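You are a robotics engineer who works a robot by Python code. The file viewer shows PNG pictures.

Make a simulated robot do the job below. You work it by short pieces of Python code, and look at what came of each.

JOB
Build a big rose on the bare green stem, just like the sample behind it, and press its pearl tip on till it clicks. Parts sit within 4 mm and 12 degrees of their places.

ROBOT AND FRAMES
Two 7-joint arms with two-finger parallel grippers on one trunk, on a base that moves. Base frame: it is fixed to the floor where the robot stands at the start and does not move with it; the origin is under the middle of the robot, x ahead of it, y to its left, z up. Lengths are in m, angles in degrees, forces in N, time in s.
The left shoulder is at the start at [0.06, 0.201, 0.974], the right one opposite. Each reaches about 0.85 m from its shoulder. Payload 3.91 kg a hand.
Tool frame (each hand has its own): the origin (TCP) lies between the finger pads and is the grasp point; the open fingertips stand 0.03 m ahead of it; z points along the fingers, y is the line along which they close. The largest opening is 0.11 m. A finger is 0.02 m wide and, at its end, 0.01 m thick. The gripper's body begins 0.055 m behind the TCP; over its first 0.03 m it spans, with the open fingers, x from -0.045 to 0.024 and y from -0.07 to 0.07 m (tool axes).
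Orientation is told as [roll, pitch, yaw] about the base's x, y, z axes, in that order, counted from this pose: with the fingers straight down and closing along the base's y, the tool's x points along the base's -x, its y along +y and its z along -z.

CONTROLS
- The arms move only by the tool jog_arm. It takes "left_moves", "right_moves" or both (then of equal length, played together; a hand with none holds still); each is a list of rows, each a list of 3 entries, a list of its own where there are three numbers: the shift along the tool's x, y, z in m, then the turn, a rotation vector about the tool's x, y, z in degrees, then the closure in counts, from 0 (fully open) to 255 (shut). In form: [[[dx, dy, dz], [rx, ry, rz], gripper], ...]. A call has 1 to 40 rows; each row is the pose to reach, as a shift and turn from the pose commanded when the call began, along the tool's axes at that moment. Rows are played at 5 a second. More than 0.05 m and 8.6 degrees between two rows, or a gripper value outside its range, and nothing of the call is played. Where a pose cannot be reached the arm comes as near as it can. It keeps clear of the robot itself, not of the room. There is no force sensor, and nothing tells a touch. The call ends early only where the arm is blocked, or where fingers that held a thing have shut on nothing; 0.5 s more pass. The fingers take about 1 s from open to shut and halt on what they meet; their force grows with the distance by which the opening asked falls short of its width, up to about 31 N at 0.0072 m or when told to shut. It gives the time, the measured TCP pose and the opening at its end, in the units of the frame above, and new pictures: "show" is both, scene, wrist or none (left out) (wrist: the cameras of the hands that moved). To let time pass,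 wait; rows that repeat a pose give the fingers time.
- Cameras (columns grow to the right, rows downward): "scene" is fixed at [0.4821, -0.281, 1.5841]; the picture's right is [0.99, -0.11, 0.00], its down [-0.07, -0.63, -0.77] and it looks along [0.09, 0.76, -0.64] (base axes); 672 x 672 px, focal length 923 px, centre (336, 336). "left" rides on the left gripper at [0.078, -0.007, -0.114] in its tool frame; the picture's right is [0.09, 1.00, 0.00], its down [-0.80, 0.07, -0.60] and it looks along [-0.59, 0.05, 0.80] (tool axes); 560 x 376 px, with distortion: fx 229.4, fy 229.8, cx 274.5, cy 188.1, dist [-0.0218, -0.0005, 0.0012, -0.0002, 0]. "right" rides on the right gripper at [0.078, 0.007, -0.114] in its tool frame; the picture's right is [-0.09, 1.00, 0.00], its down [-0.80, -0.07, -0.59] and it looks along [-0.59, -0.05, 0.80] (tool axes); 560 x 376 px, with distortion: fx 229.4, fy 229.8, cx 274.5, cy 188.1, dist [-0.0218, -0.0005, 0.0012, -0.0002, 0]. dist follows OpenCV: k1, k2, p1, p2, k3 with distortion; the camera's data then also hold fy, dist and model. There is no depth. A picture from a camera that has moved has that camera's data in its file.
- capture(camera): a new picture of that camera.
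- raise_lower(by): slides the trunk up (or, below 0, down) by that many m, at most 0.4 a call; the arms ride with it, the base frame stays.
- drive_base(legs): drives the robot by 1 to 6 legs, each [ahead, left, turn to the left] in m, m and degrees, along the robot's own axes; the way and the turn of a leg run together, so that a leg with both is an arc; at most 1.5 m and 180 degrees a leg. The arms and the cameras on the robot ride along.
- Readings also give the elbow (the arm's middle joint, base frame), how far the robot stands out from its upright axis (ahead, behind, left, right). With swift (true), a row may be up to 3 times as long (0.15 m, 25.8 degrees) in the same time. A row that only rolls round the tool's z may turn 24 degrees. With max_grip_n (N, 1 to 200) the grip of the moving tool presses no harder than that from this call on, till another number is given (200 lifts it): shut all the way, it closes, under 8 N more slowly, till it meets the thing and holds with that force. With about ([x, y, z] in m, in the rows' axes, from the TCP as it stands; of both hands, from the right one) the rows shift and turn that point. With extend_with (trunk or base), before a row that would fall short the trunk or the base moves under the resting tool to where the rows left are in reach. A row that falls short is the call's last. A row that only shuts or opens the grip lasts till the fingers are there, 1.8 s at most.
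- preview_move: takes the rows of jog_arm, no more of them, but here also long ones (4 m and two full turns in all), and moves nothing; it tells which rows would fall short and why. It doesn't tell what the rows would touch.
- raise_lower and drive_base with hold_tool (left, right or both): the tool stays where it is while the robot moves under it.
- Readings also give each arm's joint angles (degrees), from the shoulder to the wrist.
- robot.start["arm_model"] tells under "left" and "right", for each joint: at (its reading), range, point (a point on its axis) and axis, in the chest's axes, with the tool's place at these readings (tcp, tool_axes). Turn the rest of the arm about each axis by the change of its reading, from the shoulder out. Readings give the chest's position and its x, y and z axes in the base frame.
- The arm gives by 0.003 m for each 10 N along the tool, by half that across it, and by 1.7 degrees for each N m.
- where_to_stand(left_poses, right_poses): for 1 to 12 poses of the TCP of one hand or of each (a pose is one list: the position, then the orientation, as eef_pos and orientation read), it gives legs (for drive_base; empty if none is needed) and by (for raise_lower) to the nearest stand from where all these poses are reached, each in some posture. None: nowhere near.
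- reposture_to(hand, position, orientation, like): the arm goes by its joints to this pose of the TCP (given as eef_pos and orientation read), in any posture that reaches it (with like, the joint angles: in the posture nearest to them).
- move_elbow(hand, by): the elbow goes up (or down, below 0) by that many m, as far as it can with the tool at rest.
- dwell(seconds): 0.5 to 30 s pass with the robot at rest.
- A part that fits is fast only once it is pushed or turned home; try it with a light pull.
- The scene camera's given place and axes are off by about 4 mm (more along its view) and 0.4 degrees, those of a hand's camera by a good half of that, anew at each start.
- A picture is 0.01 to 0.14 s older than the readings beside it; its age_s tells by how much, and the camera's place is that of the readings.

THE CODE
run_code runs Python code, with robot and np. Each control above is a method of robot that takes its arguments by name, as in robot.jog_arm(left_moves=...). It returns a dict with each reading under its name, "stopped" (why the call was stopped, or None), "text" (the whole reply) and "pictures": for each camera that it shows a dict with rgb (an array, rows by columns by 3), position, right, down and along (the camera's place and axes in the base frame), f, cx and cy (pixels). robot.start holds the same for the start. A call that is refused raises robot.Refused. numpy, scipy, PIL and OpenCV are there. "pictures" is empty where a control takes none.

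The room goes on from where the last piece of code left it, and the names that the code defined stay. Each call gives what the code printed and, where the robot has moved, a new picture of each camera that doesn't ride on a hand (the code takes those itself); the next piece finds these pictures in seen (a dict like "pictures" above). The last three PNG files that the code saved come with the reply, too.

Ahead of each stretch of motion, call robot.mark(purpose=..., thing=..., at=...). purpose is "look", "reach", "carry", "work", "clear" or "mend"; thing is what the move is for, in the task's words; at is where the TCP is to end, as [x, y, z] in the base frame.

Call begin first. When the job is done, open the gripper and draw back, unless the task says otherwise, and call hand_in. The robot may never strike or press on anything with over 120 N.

Request:
begin()

```text
The code runs in /workdir/runs/start0.
time_s: 0.0
left_eef_pos: [0.3484, 0.3861, 1.1137]
left_orientation: [0.0, 0.1, 0.0]
left_gripper_width: 0.1101
left_joint angles: [8.0, -2.7, -2.6, 83.4, -19.9, 95.2, -13.1]
left_elbow: [0.043, 0.3147, 1.2919]
right_eef_pos: [0.3762, 0.0346, 1.1168]
right_orientation: [0.1, 0.1, -0.1]
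right_gripper_width: 0.1098
right_joint angles: [-59.2, 28.4, -18.8, 72.2, -6.1, 94.1, 41.8]
right_elbow: [0.1411, -0.1738, 1.301]
trunk travel left (down, up): [-0.418, 0.172]
robot x, y, heading: [0.0017, 0.0019, -0.0]
stands out: [0.429, 0.287, 0.456, 0.296]
chest position: [0.001, 0.0004, 0.9746]
chest axes: [[1.0, 0.0, -0.0012], [0.0, 1.0, -0.001], [0.0012, 0.001, 1.0]]
at 0 s; pictures: scene
```

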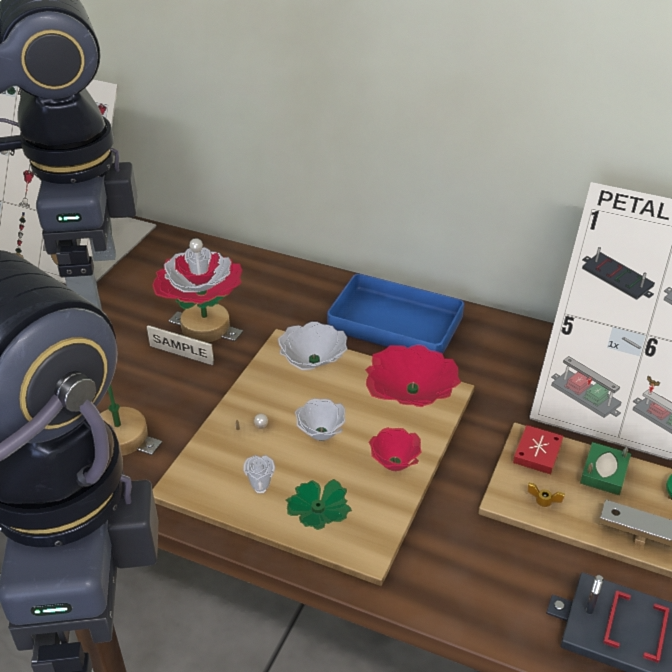

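```python
import numpy as np, cv2
from PIL import Image
print(robot.start.keys())
print(robot.start['text'])
print(robot.start['arm_model'])
pics={}
for c in ['scene','left','right']:
    r=robot.capture(camera=c)
    p=r['pictures'][c]; pics[c]=p
    print(c,{k:v for k,v in p.items() if k!='rgb'})
    Image.fromarray(p['rgb']).save(f'{c}0.png')
im=Image.fromarray(pics['scene']['rgb']).crop((100,200,500,600)).resize((1200,1200),Image.LANCZOS); im.save('s0crop.png')
```

```text
dict_keys(['stopped', 'text', 'time_s', 'left_eef_pos', 'left_orientation', 'left_gripper_width', 'left_joint angles', 'left_elbow', 'right_eef_pos', 'right_orientation', 'right_gripper_width', 'right_joint angles', 'right_elbow', 'trunk travel left (down, up)', 'robot x, y, heading', 'stands out', 'chest position', 'chest axes', 'pictures', 'arm_model'])
time_s: 0.0
left_eef_pos: [0.3484, 0.3861, 1.1137]
left_orientation: [0.0, 0.1, 0.0]
left_gripper_width: 0.1101
left_joint angles: [8.0, -2.7, -2.6, 83.4, -19.9, 95.2, -13.1]
left_elbow: [0.043, 0.3147, 1.2919]
right_eef_pos: [0.3762, 0.0346, 1.1168]
right_orientation: [0.1, 0.1, -0.1]
right_gripper_width: 0.1098
right_joint angles: [-59.2, 28.4, -18.8, 72.2, -6.1, 94.1, 41.8]
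right_elbow: [0.1411, -0.1738, 1.301]
trunk travel left (down, up): [-0.418, 0.172]
robot x, y, heading: [0.0017, 0.0019, -0.0]
stands out: [0.429, 0.287, 0.456, 0.296]
chest position: [0.001, 0.0004, 0.9746]
chest axes: [[1.0, 0.0, -0.0012], [0.0, 1.0, -0.001], [0.0012, 0.001, 1.0]]
{'left': {'at': [7.95, -2.7, -2.56, 83.35, -19.91, 95.2, -13.06], 'range': [[-129.0, 129.0], [-84.0, 118.0], [-147.0, 147.0], [2.0, 152.0], [-164.0, 164.0], [-115.0, 115.0], [-172.0, 172.0]], 'point': [[0.059, 0.1454, -0.1508], [0.0589, 0.2005, 0.0005], [0.054, 0.2345, 0.0959], [0.0427, 0.3139, 0.3185], [0.1395, 0.3363, 0.3277], [0.3453, 0.3841, 0.3472], [0.3454, 0.3841, 0.2772]], 'axis': [[-0.0011, 0.342, 0.9397], [-0.138, 0.9307, -0.3389], [0.0478, -0.3355, -0.9408], [-0.182, 0.9232, -0.3385], [-0.97, -0.225, -0.0921], [-0.226, 0.9741, 0.0007], [-0.0013, -0.001, 1.0]], 'slides': [False, False, False, False, False, False, False], 'tcp': [0.3456, 0.3843, 0.1422], 'tool_axes': [[-1.0, 0.0, -0.0013], [0.0, 1.0, 0.001], [0.0013, 0.001, -1.0]]}, 'right': {'at': [-59.22, 28.44, -18.77, 72.2, -6.06, 94.12, 41.8], 'range': [[-129.0, 129.0], [-84.0, 118.0], [-147.0, 147.0], [2.0, 152.0], [-164.0, 164.0], [-115.0, 115.0], [-172.0, 172.0]], 'point': [[0.059, -0.147, -0.151], [0.0589, -0.2023, 0.0001], [0.0835, -0.194, 0.0981], [0.1409, -0.1746, 0.3268], [0.2151, -0.1082, 0.3342], [0.3728, 0.0328, 0.3497], [0.3728, 0.0329, 0.2797]], 'axis': [[0.0011, 0.3438, -0.9391], [-0.8594, 0.4805, 0.1749], [0.2426, 0.082, 0.9667], [-0.6688, 0.7359, 0.1054], [0.7433, 0.6649, 0.0734], [-0.6667, 0.7453, 0.0001], [0.0011, 0.0011, -1.0]], 'slides': [False, False, False, False, False, False, False], 'tcp': [0.373, 0.0331, 0.1447], 'tool_axes': [[-1.0, -0.0003, -0.0011], [-0.0003, 1.0, 0.0011], [0.0011, 0.0011, -1.0]]}}
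scene {'position': array([ 0.4821, -0.281 ,  1.5841]), 'right': array([ 0.9935, -0.114 ,  0.    ]), 'down': array([-0.0729, -0.6346, -0.7694]), 'along': array([ 0.0877,  0.7644, -0.6388]), 'f': 923.2, 'cx': 336.0, 'cy': 336.0, 'age_s': 0.105}
left {'position': array([0.2709, 0.3794, 1.2281]), 'right': array([-0.0883,  0.9961, -0.0029]), 'down': array([0.8015, 0.0728, 0.5936]), 'along': array([ 0.5914,  0.0501, -0.8048]), 'f': 229.4, 'cx': 274.5, 'cy': 188.1, 'fy': 229.8, 'dist': array([-0.0218, -0.0005,  0.0012, -0.0002,  0.    ]), 'model': 'radial', 'age_s': 0.047}
right {'position': array([0.2975, 0.0416, 1.2315]), 'right': array([8.820e-02, 9.961e-01, 2.000e-04]), 'down': array([ 0.8018, -0.0711,  0.5933]), 'along': array([ 0.5909, -0.0522, -0.805 ]), 'f': 229.4, 'cx': 274.5, 'cy': 188.1, 'fy': 229.8, 'dist': array([-0.0218, -0.0005,  0.0012, -0.0002,  0.    ]), 'model': 'radial', 'age_s': 0.04}
at 0 s; pictures: left0.png, right0.png, s0crop.png
```

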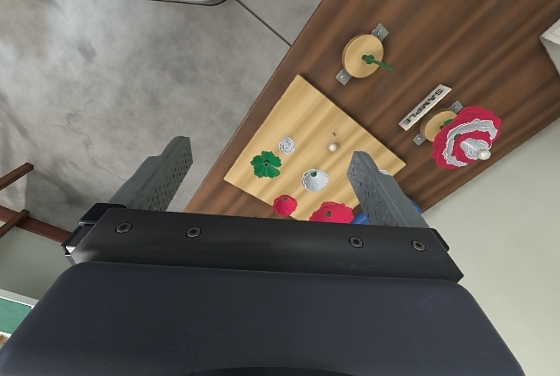

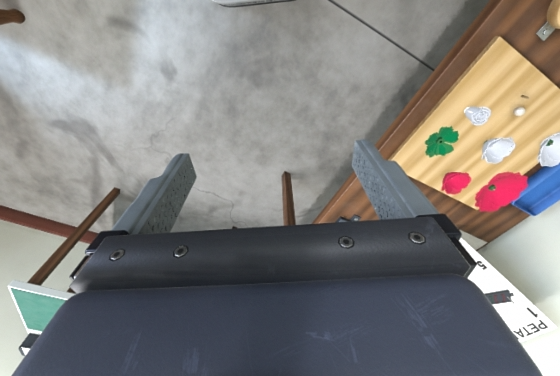

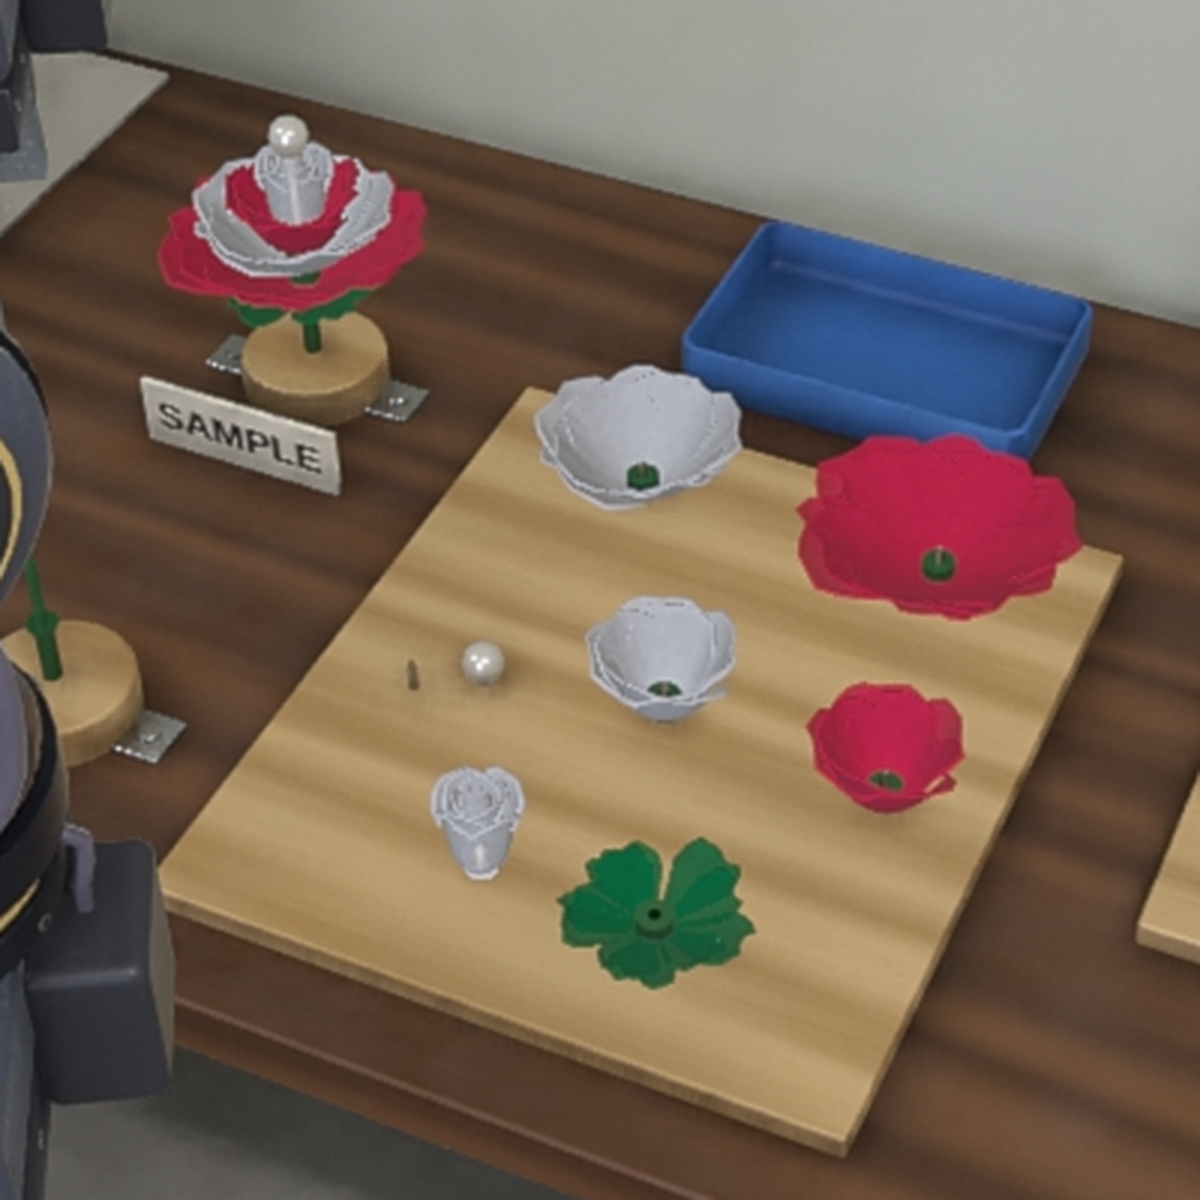

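```python
def crop(p,box,s,name,interp=Image.LANCZOS):
    rgb=p['rgb'] if isinstance(p,dict) else p
    im=Image.fromarray(rgb).crop(box); im=im.resize((int(im.width*s),int(im.height*s)),interp); im.save(name); return im
def avgcap(c,n=8):
    acc=None
    for i in range(n):
        p=robot.capture(camera=c)['pictures'][c]
        acc=p['rgb'].astype(float) if acc is None else acc+p['rgb']
    q=dict(p); q['rgb']=np.clip(acc/n+0.5,0,255).astype(np.uint8); return q
S0=avgcap('scene'); L0=avgcap('left'); R0=avgcap('right')
crop(S0,(140,225,260,345),9,'a.png',Image.BICUBIC)
crop(L0,(320,10,520,190),6,'b.png',Image.BICUBIC)
crop(L0,(220,70,420,230),6,'c.png',Image.BICUBIC)
```

```text
at 0 s; pictures: a.png, b.png, c.png
```

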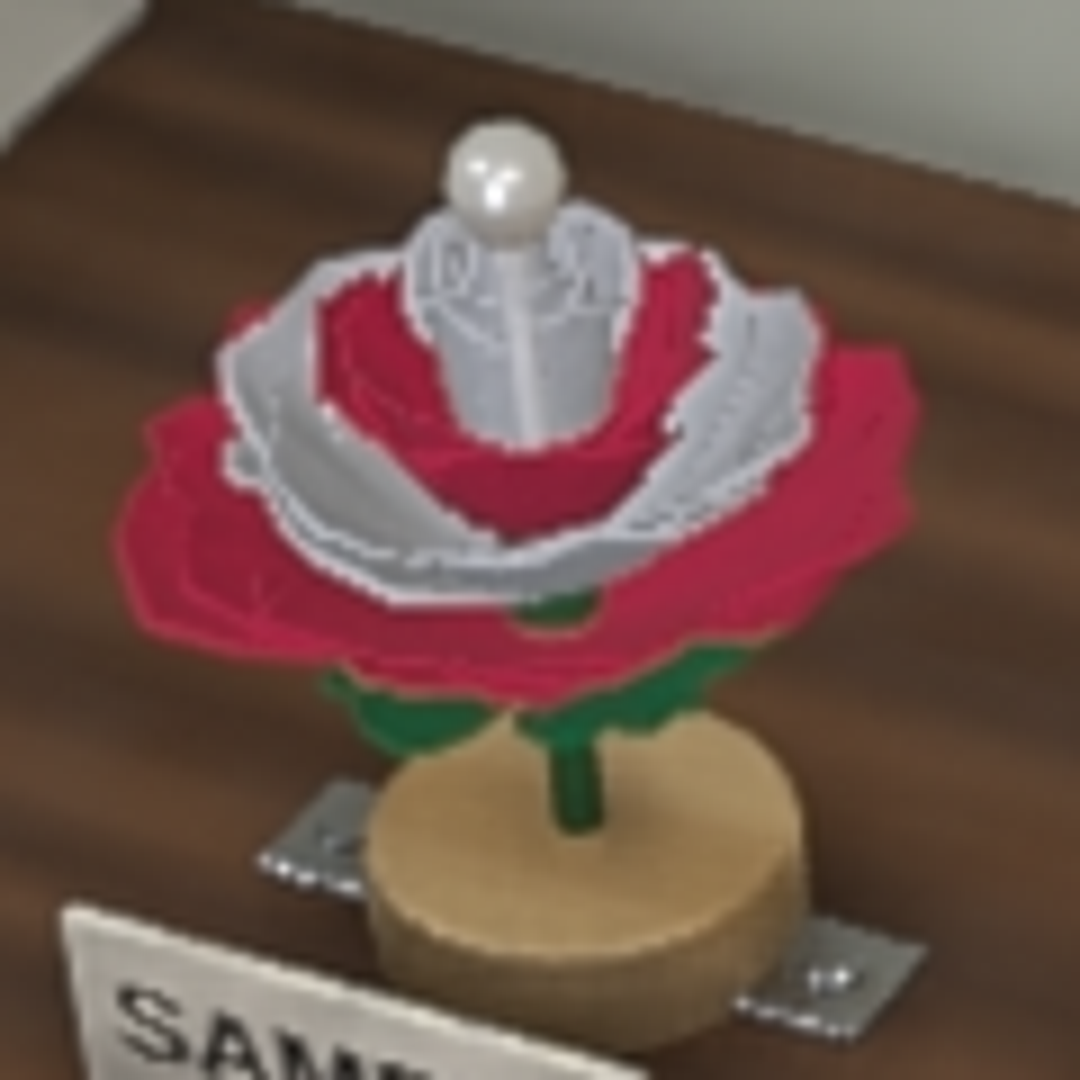

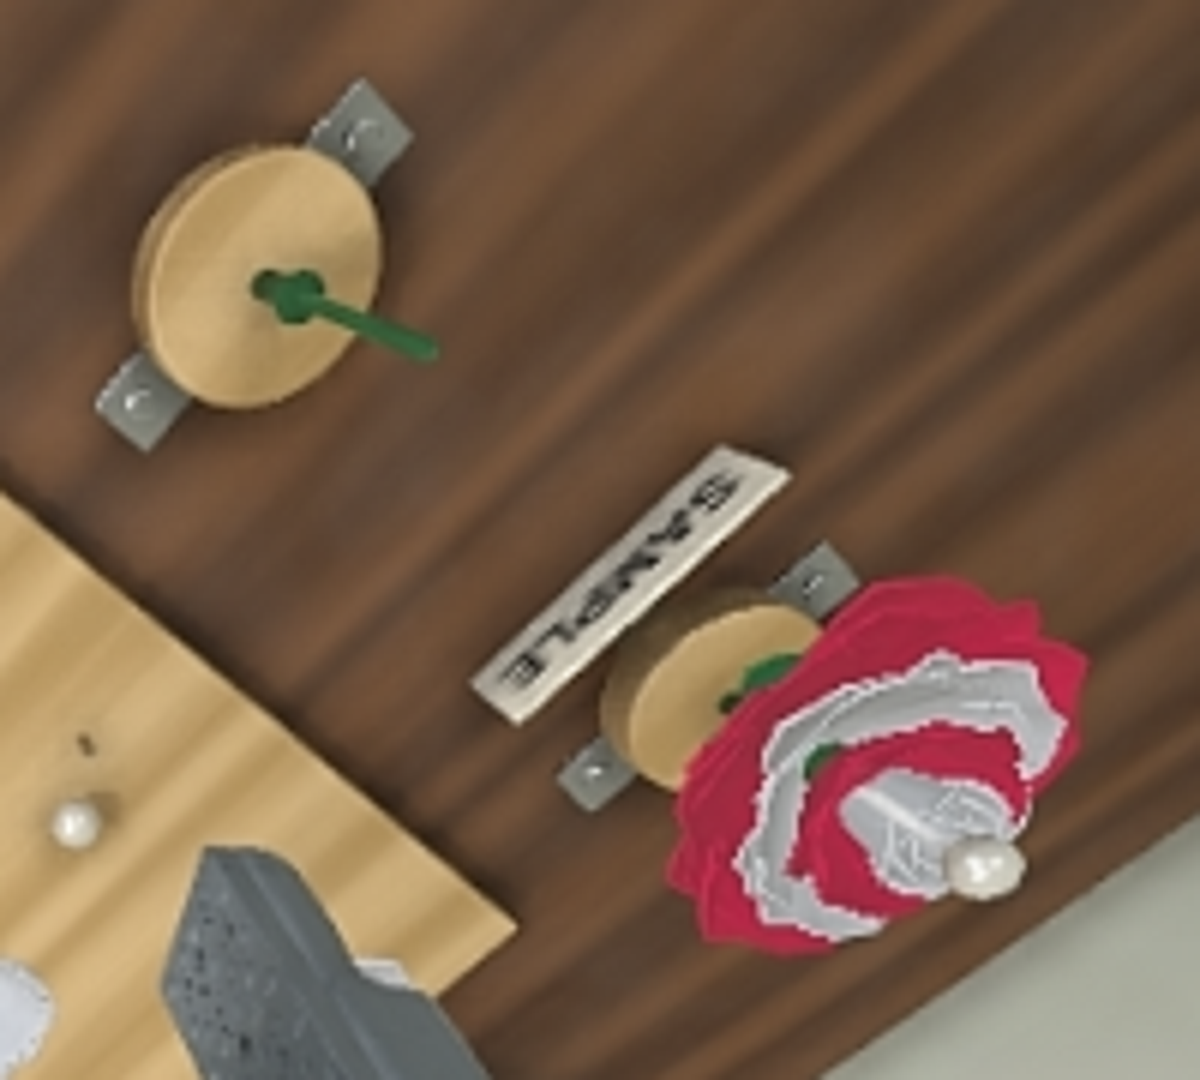

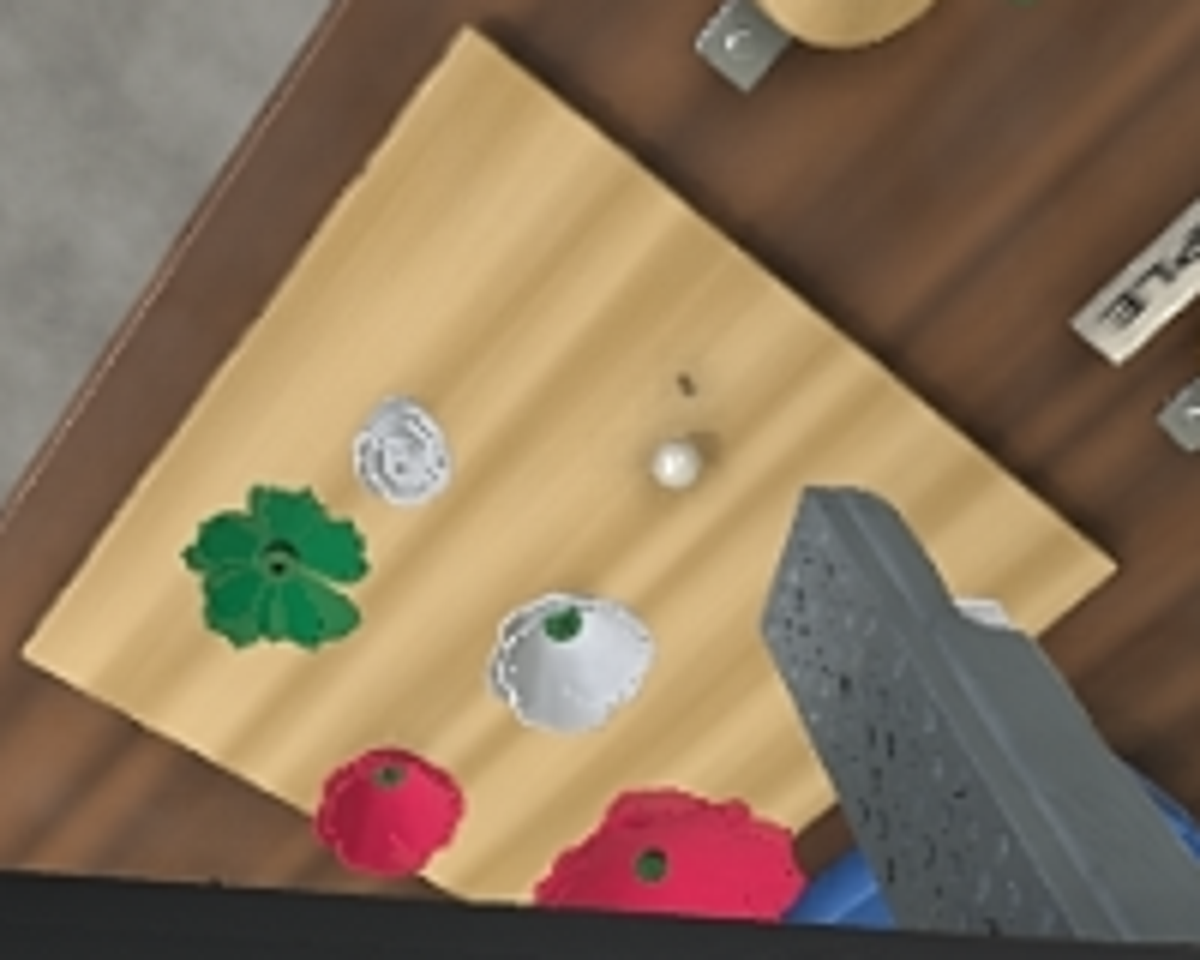

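```python
from scipy.spatial.transform import Rotation as Rot
from scipy.optimize import least_squares
def camR(p):
    M=np.array([p['right'],p['down'],p['along']],float).T
    u,s,vt=np.linalg.svd(M); return u@vt
def Kmat(p): return np.array([[p['f'],0,p['cx']],[0,p.get('fy',p['f']),p['cy']],[0,0,1]])
def dcoef(p): return np.array(p.get('dist',np.zeros(5)),float)
def ray(p,uv):
    n=cv2.undistortPoints(np.array(uv,float).reshape(1,1,2),Kmat(p),dcoef(p)).ravel()
    d=camR(p)@np.array([n[0],n[1],1]); return np.array(p['position'],float),d/np.linalg.norm(d)
def proj(p,X):
    X=np.atleast_2d(X); Xc=(X-np.array(p['position']))@camR(p)
    uv,_=cv2.projectPoints(Xc.reshape(-1,1,3),np.zeros(3),np.zeros(3),Kmat(p),dcoef(p)); return uv.reshape(-1,2)
def tri(obs):
    A=np.zeros((3,3));b=np.zeros(3)
    for p,uv in obs:
        o,d=ray(p,uv); M=np.eye(3)-np.outer(d,d); A+=M;b+=M@o
    X=np.linalg.solve(A,b)
    return X,[np.round(proj(p,X)[0]-uv,1) for p,uv in obs]
def onz(p,uv,z):
    o,d=ray(p,uv); return o+d*(z-o[2])/d[2]
np.set_printoptions(precision=4,suppress=True,linewidth=160)
crop(R0,(400,20,560,220),6,'a.png',Image.BICUBIC)
crop(S0,(220,390,440,540),6,'b.png',Image.BICUBIC)
crop(S0,(260,300,480,450),6,'c.png',Image.BICUBIC)
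```

```text
at 0 s; pictures: a.png, b.png, c.png
```

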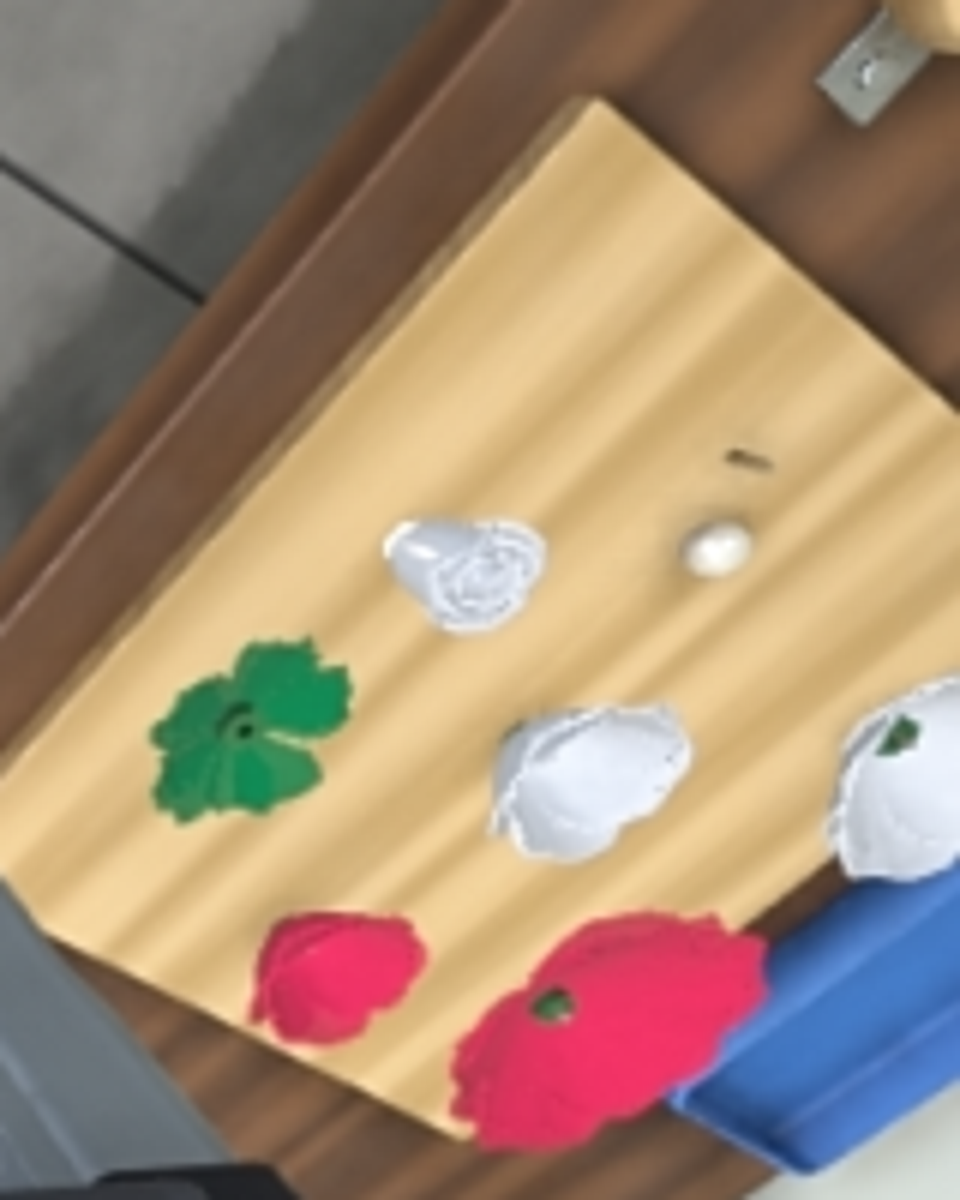

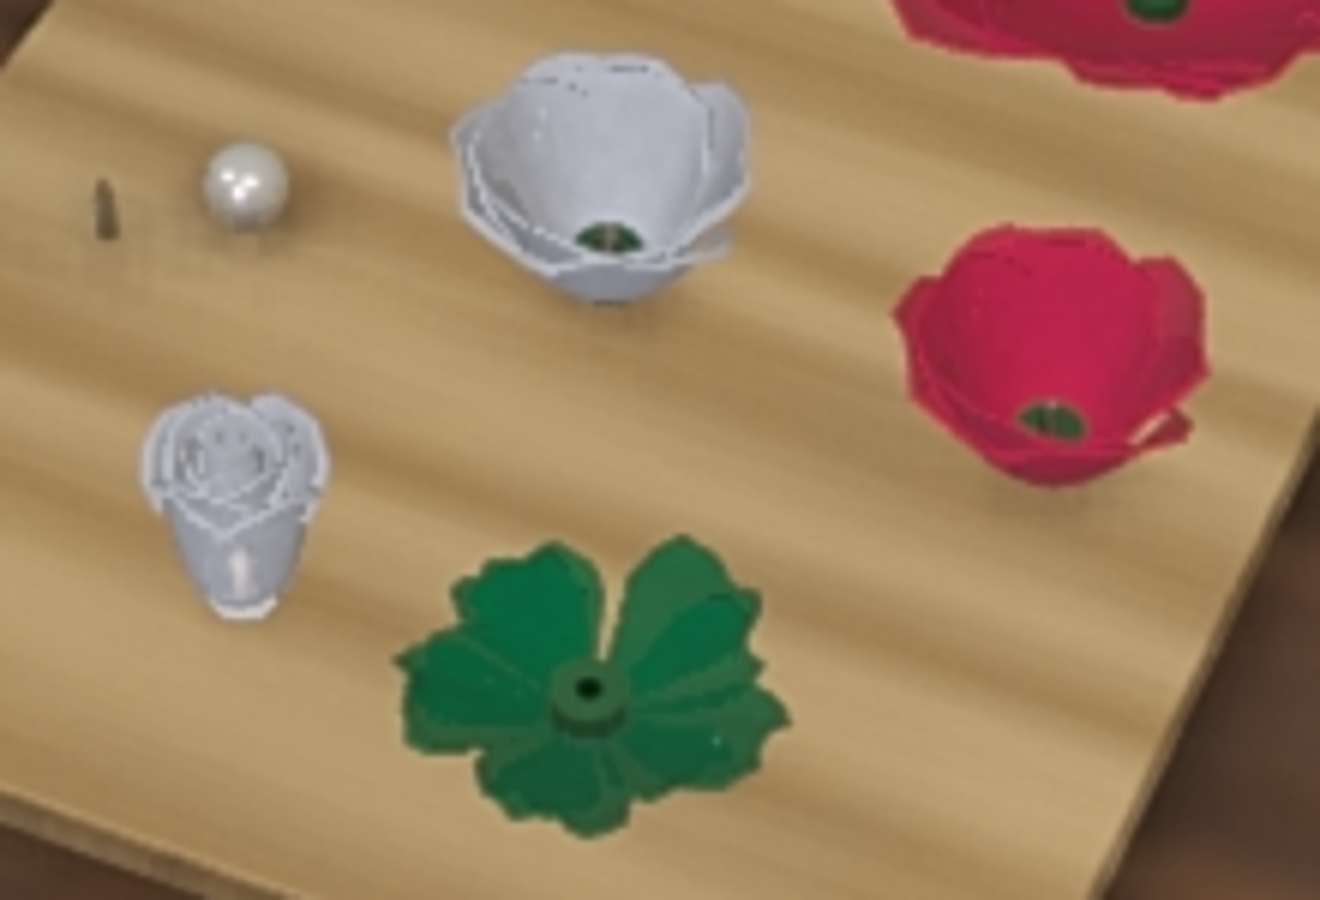

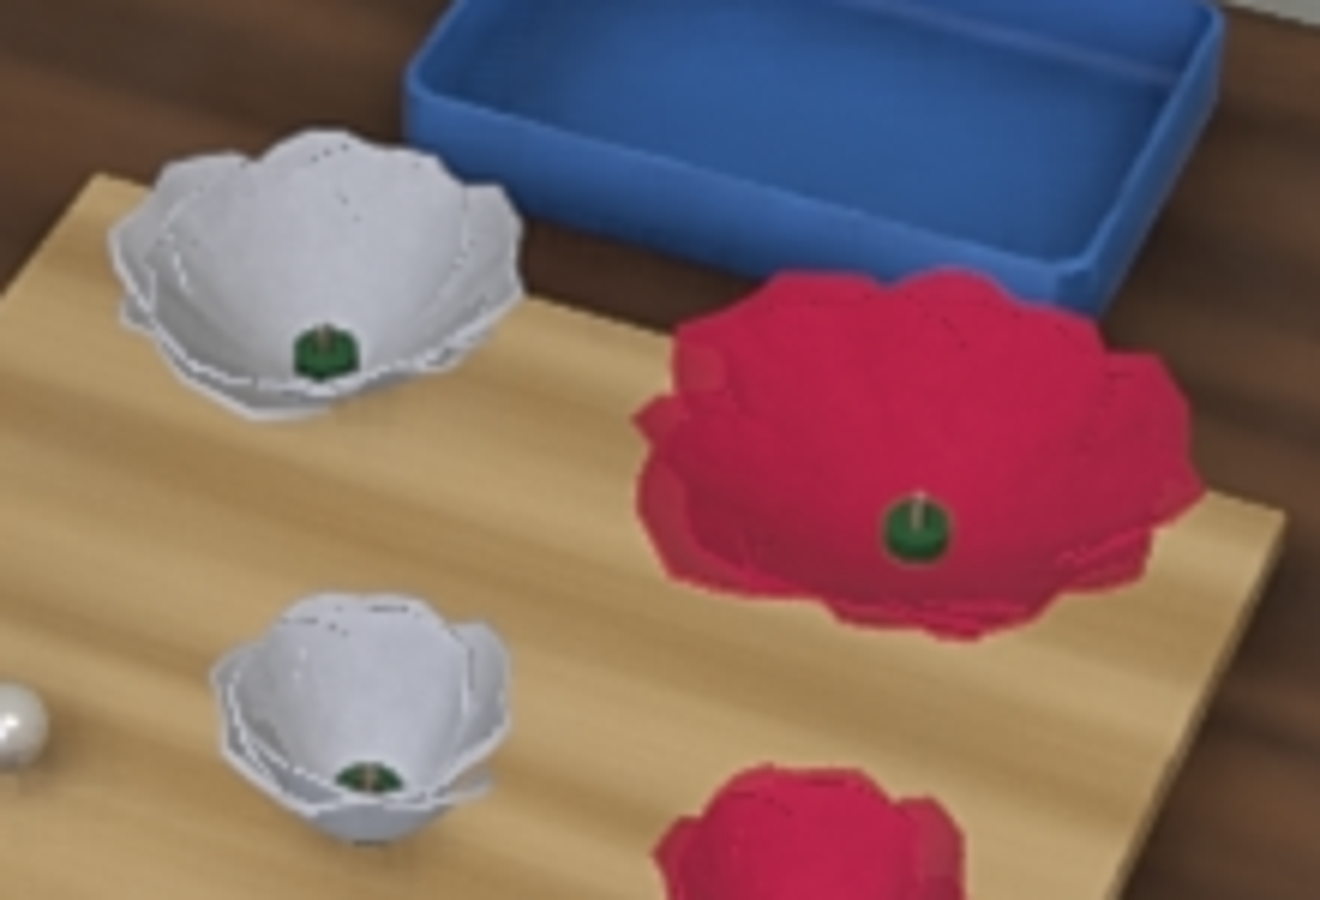

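```python
def c2(box,s,X,Y): return np.array([box[0]+X/s,box[1]+Y/s])
Sb=lambda X,Y:c2((220,390),6,X,Y); Sc=lambda X,Y:c2((260,300),6,X,Y); Sa=lambda X,Y:c2((140,225),9,X,Y); S3=lambda X,Y:c2((100,200),3,X,Y)
Lb=lambda X,Y:c2((320,10),6,X,Y); Lc=lambda X,Y:c2((220,70),6,X,Y); Ra=lambda X,Y:c2((400,20),6,X,Y)
F={
'pearl':[(S0,Sb(246,185)),(L0,Lc(676,464)),(R0,Ra(718,548))],
'calyxhole':[(S0,Sb(589,688)),(L0,Lc(279,565)),(R0,Ra(245,729))],
'bigred':[(S0,Sc(917,522)),(L0,Lc(651,866)),(R0,Ra(556,1005))],
'midwhite':[(S0,Sc(326,345)),(R0,Ra(903,737))],
'smallwhite':[(S0,Sb(609,243)),(L0,Lc(564,625))],
'smallred':[(S0,Sb(1052,422)),(L0,Lc(390,775))],
'budtop':[(S0,Sb(232,455)),(L0,Lc(402,458)),(R0,Ra(487,575))],
'cornerFL':[(S0,S3(152,885)),(L0,Lc(467,27)),(R0,Ra(597,98))],
'cornerFR':[(S0,S3(846,1135)),(L0,Lc(22,654))],
'cornerBL':[(S0,Sc(98,174)),(L0,Lc(1117,567))],
'pinbase':[(S0,Sb(107,235)),(L0,Lc(684,380)),(R0,Ra(730,457))],
'screw':[(S0,S3(149,736)),(L0,Lc(738,42)),(R0,Ra(868,72))],
'stembase':[(S0,S3(52,675)),(L0,Lb(266,286))],
'stemcollar':[(S0,S3(42,622)),(L0,Lb(297,297))],
'spearl':[(S0,Sa(505,180)),(L0,Lb(985,867))],
'sscrew':[(S0,Sa(832,976)),(L0,Lb(596,770))],
'sbase':[(S0,Sa(580,820)),(L0,Lb(730,703))],
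}
P={}
for k,v in F.items():
    P[k],e=tri(v); print(k,P[k],e)
o,d=ray(L0,Lb(428,350)); 
for z in [0.92,0.94,0.96,0.98,1.0]: print(onz(L0,Lb(428,350),z))
```

```text
pearl [0.4813 0.5229 0.7814] [array([-0.7,  3.2]), array([0.4, 0.6]), array([1.7, 0.3])]
calyxhole [0.5372 0.3841 0.7802] [array([-1.1,  4.3]), array([0.3, 0.9]), array([1.9, 0.3])]
bigred [0.6762 0.5597 0.7801] [array([-0.5,  4.8]), array([0.5, 0.9]), array([1.9, 0.5])]
midwhite [0.5594 0.6361 0.7792] [array([0.7, 2.4]), array([2.2, 0.1])]
smallwhite [0.5517 0.4958 0.7857] [array([-1.7,  2.2]), array([0.6, 1.3])]
smallred [0.632  0.4381 0.7852] [array([-1.7,  2.5]), array([0.6, 1.3])]
budtop [0.4742 0.4223 0.81  ] [array([-1.4,  4.3]), array([0.5, 0.7]), array([2. , 0.8])]
cornerFL [0.3485 0.4286 0.7713] [array([-2.5,  3.5]), array([0.5, 1. ]), array([1.5, 1. ])]
cornerFR [0.5924 0.2858 0.7749] [array([-2.7,  2.8]), array([0.7, 1.5])]
cornerBL [0.5108 0.7036 0.778 ] [array([-1.2,  2.1]), array([0.8, 1.2])]
pinbase [0.453  0.5203 0.773 ] [array([-0.2,  3.1]), array([0.2, 0.6]), array([ 2.1, -0. ])]
screw [0.3453 0.513  0.7654] [array([-0.7,  3. ]), array([0.2, 0.6]), array([2.3, 0. ])]
stembase [0.3084 0.5349 0.7869] [array([-0.7,  0.4]), array([0.1, 0.6])]
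stemcollar [0.3084 0.5337 0.8172] [array([-1.3,  0.8]), array([0.2, 1.2])]
spearl [0.4138 0.7341 0.9037] [array([-0.8,  2.3]), array([1.5, 1.5])]
sscrew [0.4498 0.7107 0.7698] [array([-1.5,  2.3]), array([0.9, 1.5])]
sbase [0.4137 0.7304 0.7891] [array([-1.1,  1.7]), array([0.7, 1.2])]
[0.3044 0.5241 0.92  ]
[0.3022 0.5147 0.94  ]
[0.3001 0.5053 0.96  ]
[0.2979 0.4959 0.98  ]
[0.2957 0.4865 1.    ]
at 0 s; pictures: none, as the robot has not moved
```

```python
def adj(p,x):
    q=dict(p); R=Rot.from_rotvec(x[3:6]).as_matrix()@camR(p)
    q['position']=np.array(p['position'])+x[:3]; q['right'],q['down'],q['along']=R.T; return q
names=list(F); cams=[S0,L0,R0]
def res(x):
    cs={id(c):adj(c,x[6*i:6*i+6]) for i,c in enumerate(cams)}
    r=[]
    X={k:x[18+3*j:21+3*j] for j,k in enumerate(names)}
    for k in names:
        for p,uv in F[k]: r+=list((proj(cs[id(p)],X[k])[0]-uv)/0.5)
    for i,s in enumerate([1,0.6,0.6]):
        r+=list(x[6*i:6*i+3]/(0.004*s))+list(x[6*i+3:6*i+6]/(np.radians(0.4)*s))
    r+=[(X['cornerFL'][2]-X[k][2])/0.0005 for k in ['cornerFR','cornerBL','pinbase']]
    r+=[(X['screw'][2]-X['sscrew'][2])/0.0005,(X['stembase'][2]-X['sbase'][2])/0.001]
    r+=list((X['spearl'][:2]-X['sbase'][:2])/0.001)
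    return np.array(r)
x0=np.r_[np.zeros(18),np.concatenate([P[k] for k in names])]
sol=least_squares(res,x0,x_scale=0.001,loss='soft_l1'); print(sol.cost); print(sol.x[:18].reshape(3,6))
for j,k in enumerate(names): P[k]=sol.x[18+3*j:21+3*j]; print(k,P[k])
S0a,L0a,R0a=[adj(c,sol.x[6*i:6*i+6]) for i,c in enumerate(cams)]
def ortho(p,c,z,half=0.07,n=420):
    g=np.linspace(-half,half,n); xx,yy=np.meshgrid(g,-g)
    X=np.c_[xx.ravel()+c[0],yy.ravel()+c[1],np.full(n*n,z)]
    uv=(proj(p,X)-0.5).astype(np.float32).reshape(n,n,2)
    return cv2.remap(p['rgb'],uv[...,0],uv[...,1],cv2.INTER_CUBIC)
def rings(im,half,rs):
    n=im.shape[0]; im=im.copy()
    for r in rs: cv2.circle(im,(n//2,n//2),int(round(r/half*n/2)),(0,255,255),1,cv2.LINE_AA)
    cv2.drawMarker(im,(n//2,n//2),(255,255,0),cv2.MARKER_CROSS,8); return im
rows=[]
for k in ['bigred','midwhite','smallred']:
    rows.append(np.hstack([rings(ortho(S0a,P[k],z),0.07,[0.03,0.045,0.06]) for z in [0.800,0.806,0.812]]))
Image.fromarray(np.vstack(rows)).save('a.png')
```

```text
10.581729667910896
[[-0.0018 -0.0037 -0.0012 -0.0028  0.0043 -0.0054]
 [ 0.0001 -0.0002  0.0006  0.0012 -0.0001  0.0013]
 [ 0.0006  0.0013 -0.0002 -0.0006 -0.0002  0.0016]]
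pearl [0.4816 0.5237 0.7772]
calyxhole [0.5375 0.3838 0.7769]
bigred [0.6775 0.5606 0.7761]
midwhite [0.5583 0.6314 0.7785]
smallwhite [0.5533 0.4965 0.7783]
smallred [0.6339 0.4376 0.7783]
budtop [0.4746 0.4224 0.8067]
cornerFL [0.348  0.4285 0.7686]
cornerFR [0.5938 0.2842 0.7686]
cornerBL [0.513  0.7084 0.7685]
pinbase [0.4531 0.5211 0.7686]
screw [0.345  0.5143 0.7606]
stembase [0.3072 0.538  0.777 ]
stemcollar [0.3076 0.5371 0.8077]
spearl [0.415  0.7392 0.8965]
sscrew [0.4516 0.7158 0.7606]
sbase [0.4151 0.7389 0.7769]
at 0 s; pictures: a.png
```

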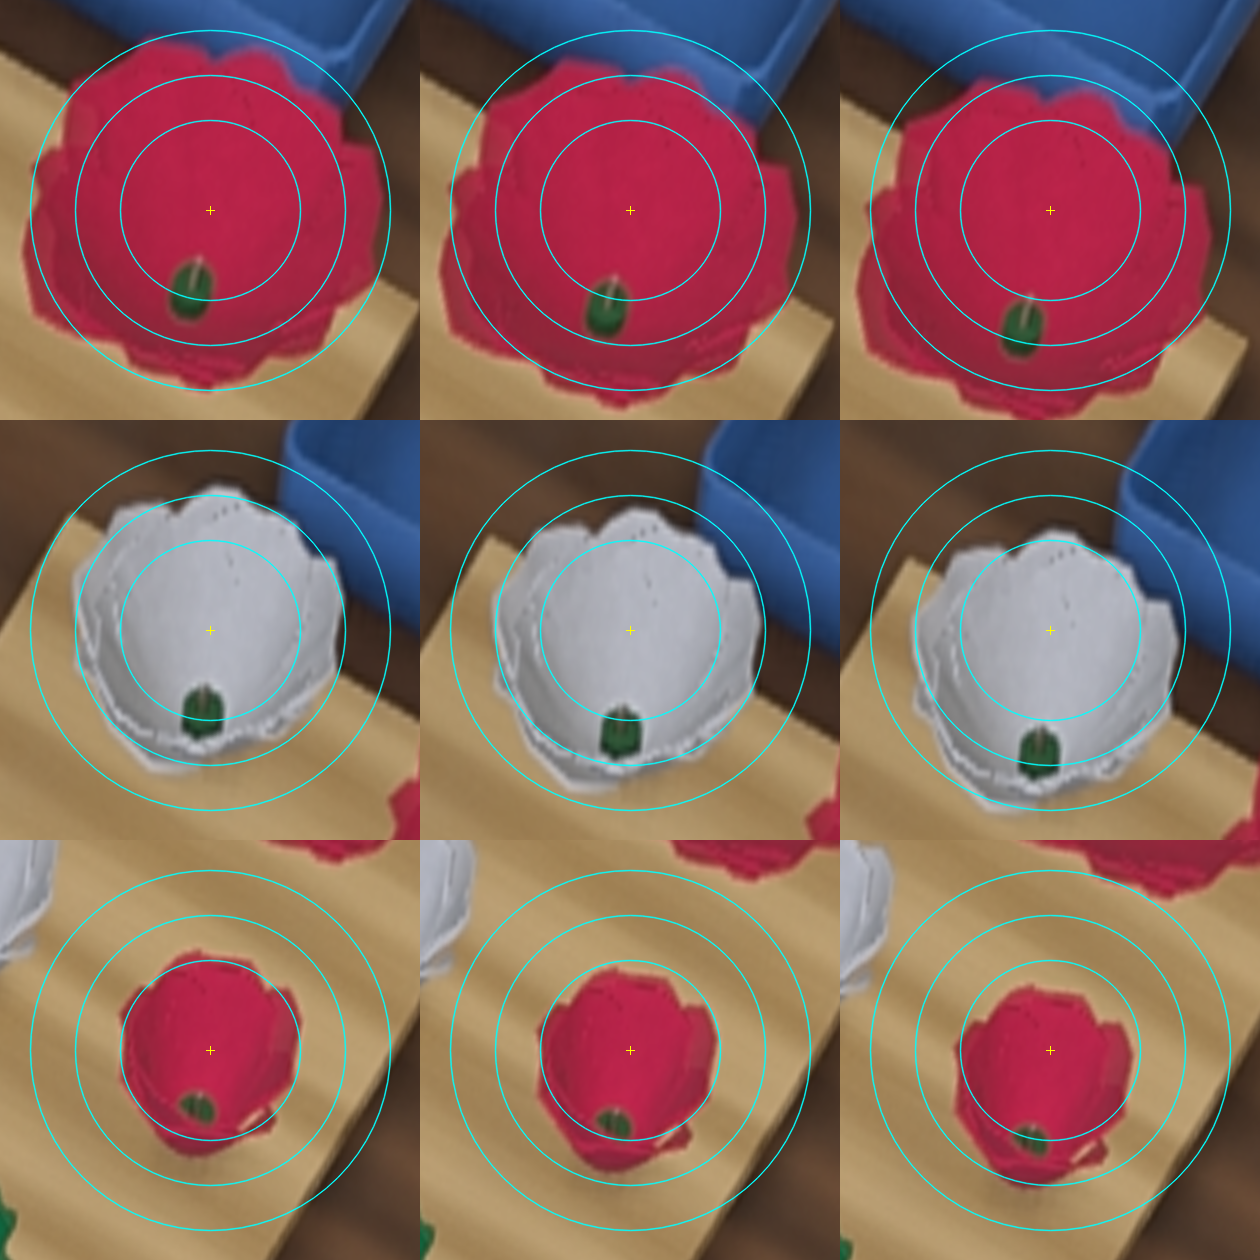

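```python
c=P['spearl']
rows=[]
for zs in [[0.845,0.851,0.857],[0.863,0.869,0.875]]:
    rows.append(np.hstack([rings(ortho(S0a,c,z),0.07,[0.03,0.045,0.06]) for z in zs]))
rows.append(np.hstack([rings(ortho(L0a,c,z),0.07,[0.03,0.045,0.06]) for z in [0.851,0.863,0.875]]))
Image.fromarray(np.vstack(rows)).save('a.png')
rows=[np.hstack([rings(ortho(p,P['calyxhole'],z,0.05),0.05,[0.0075,0.036]) for z in [0.770,0.777,0.784]]) for p in [S0a,L0a,R0a]]
Image.fromarray(np.vstack(rows)).save('b.png')
o,d=ray(L0a,Lb(428,350)); t=np.dot(P['stembase'][:2]-o[:2],d[:2])/np.dot(d[:2],d[:2]); print(o+t*d)
```

```text
[0.3075 0.538  0.8917]
at 0 s; pictures: a.png, b.png
```

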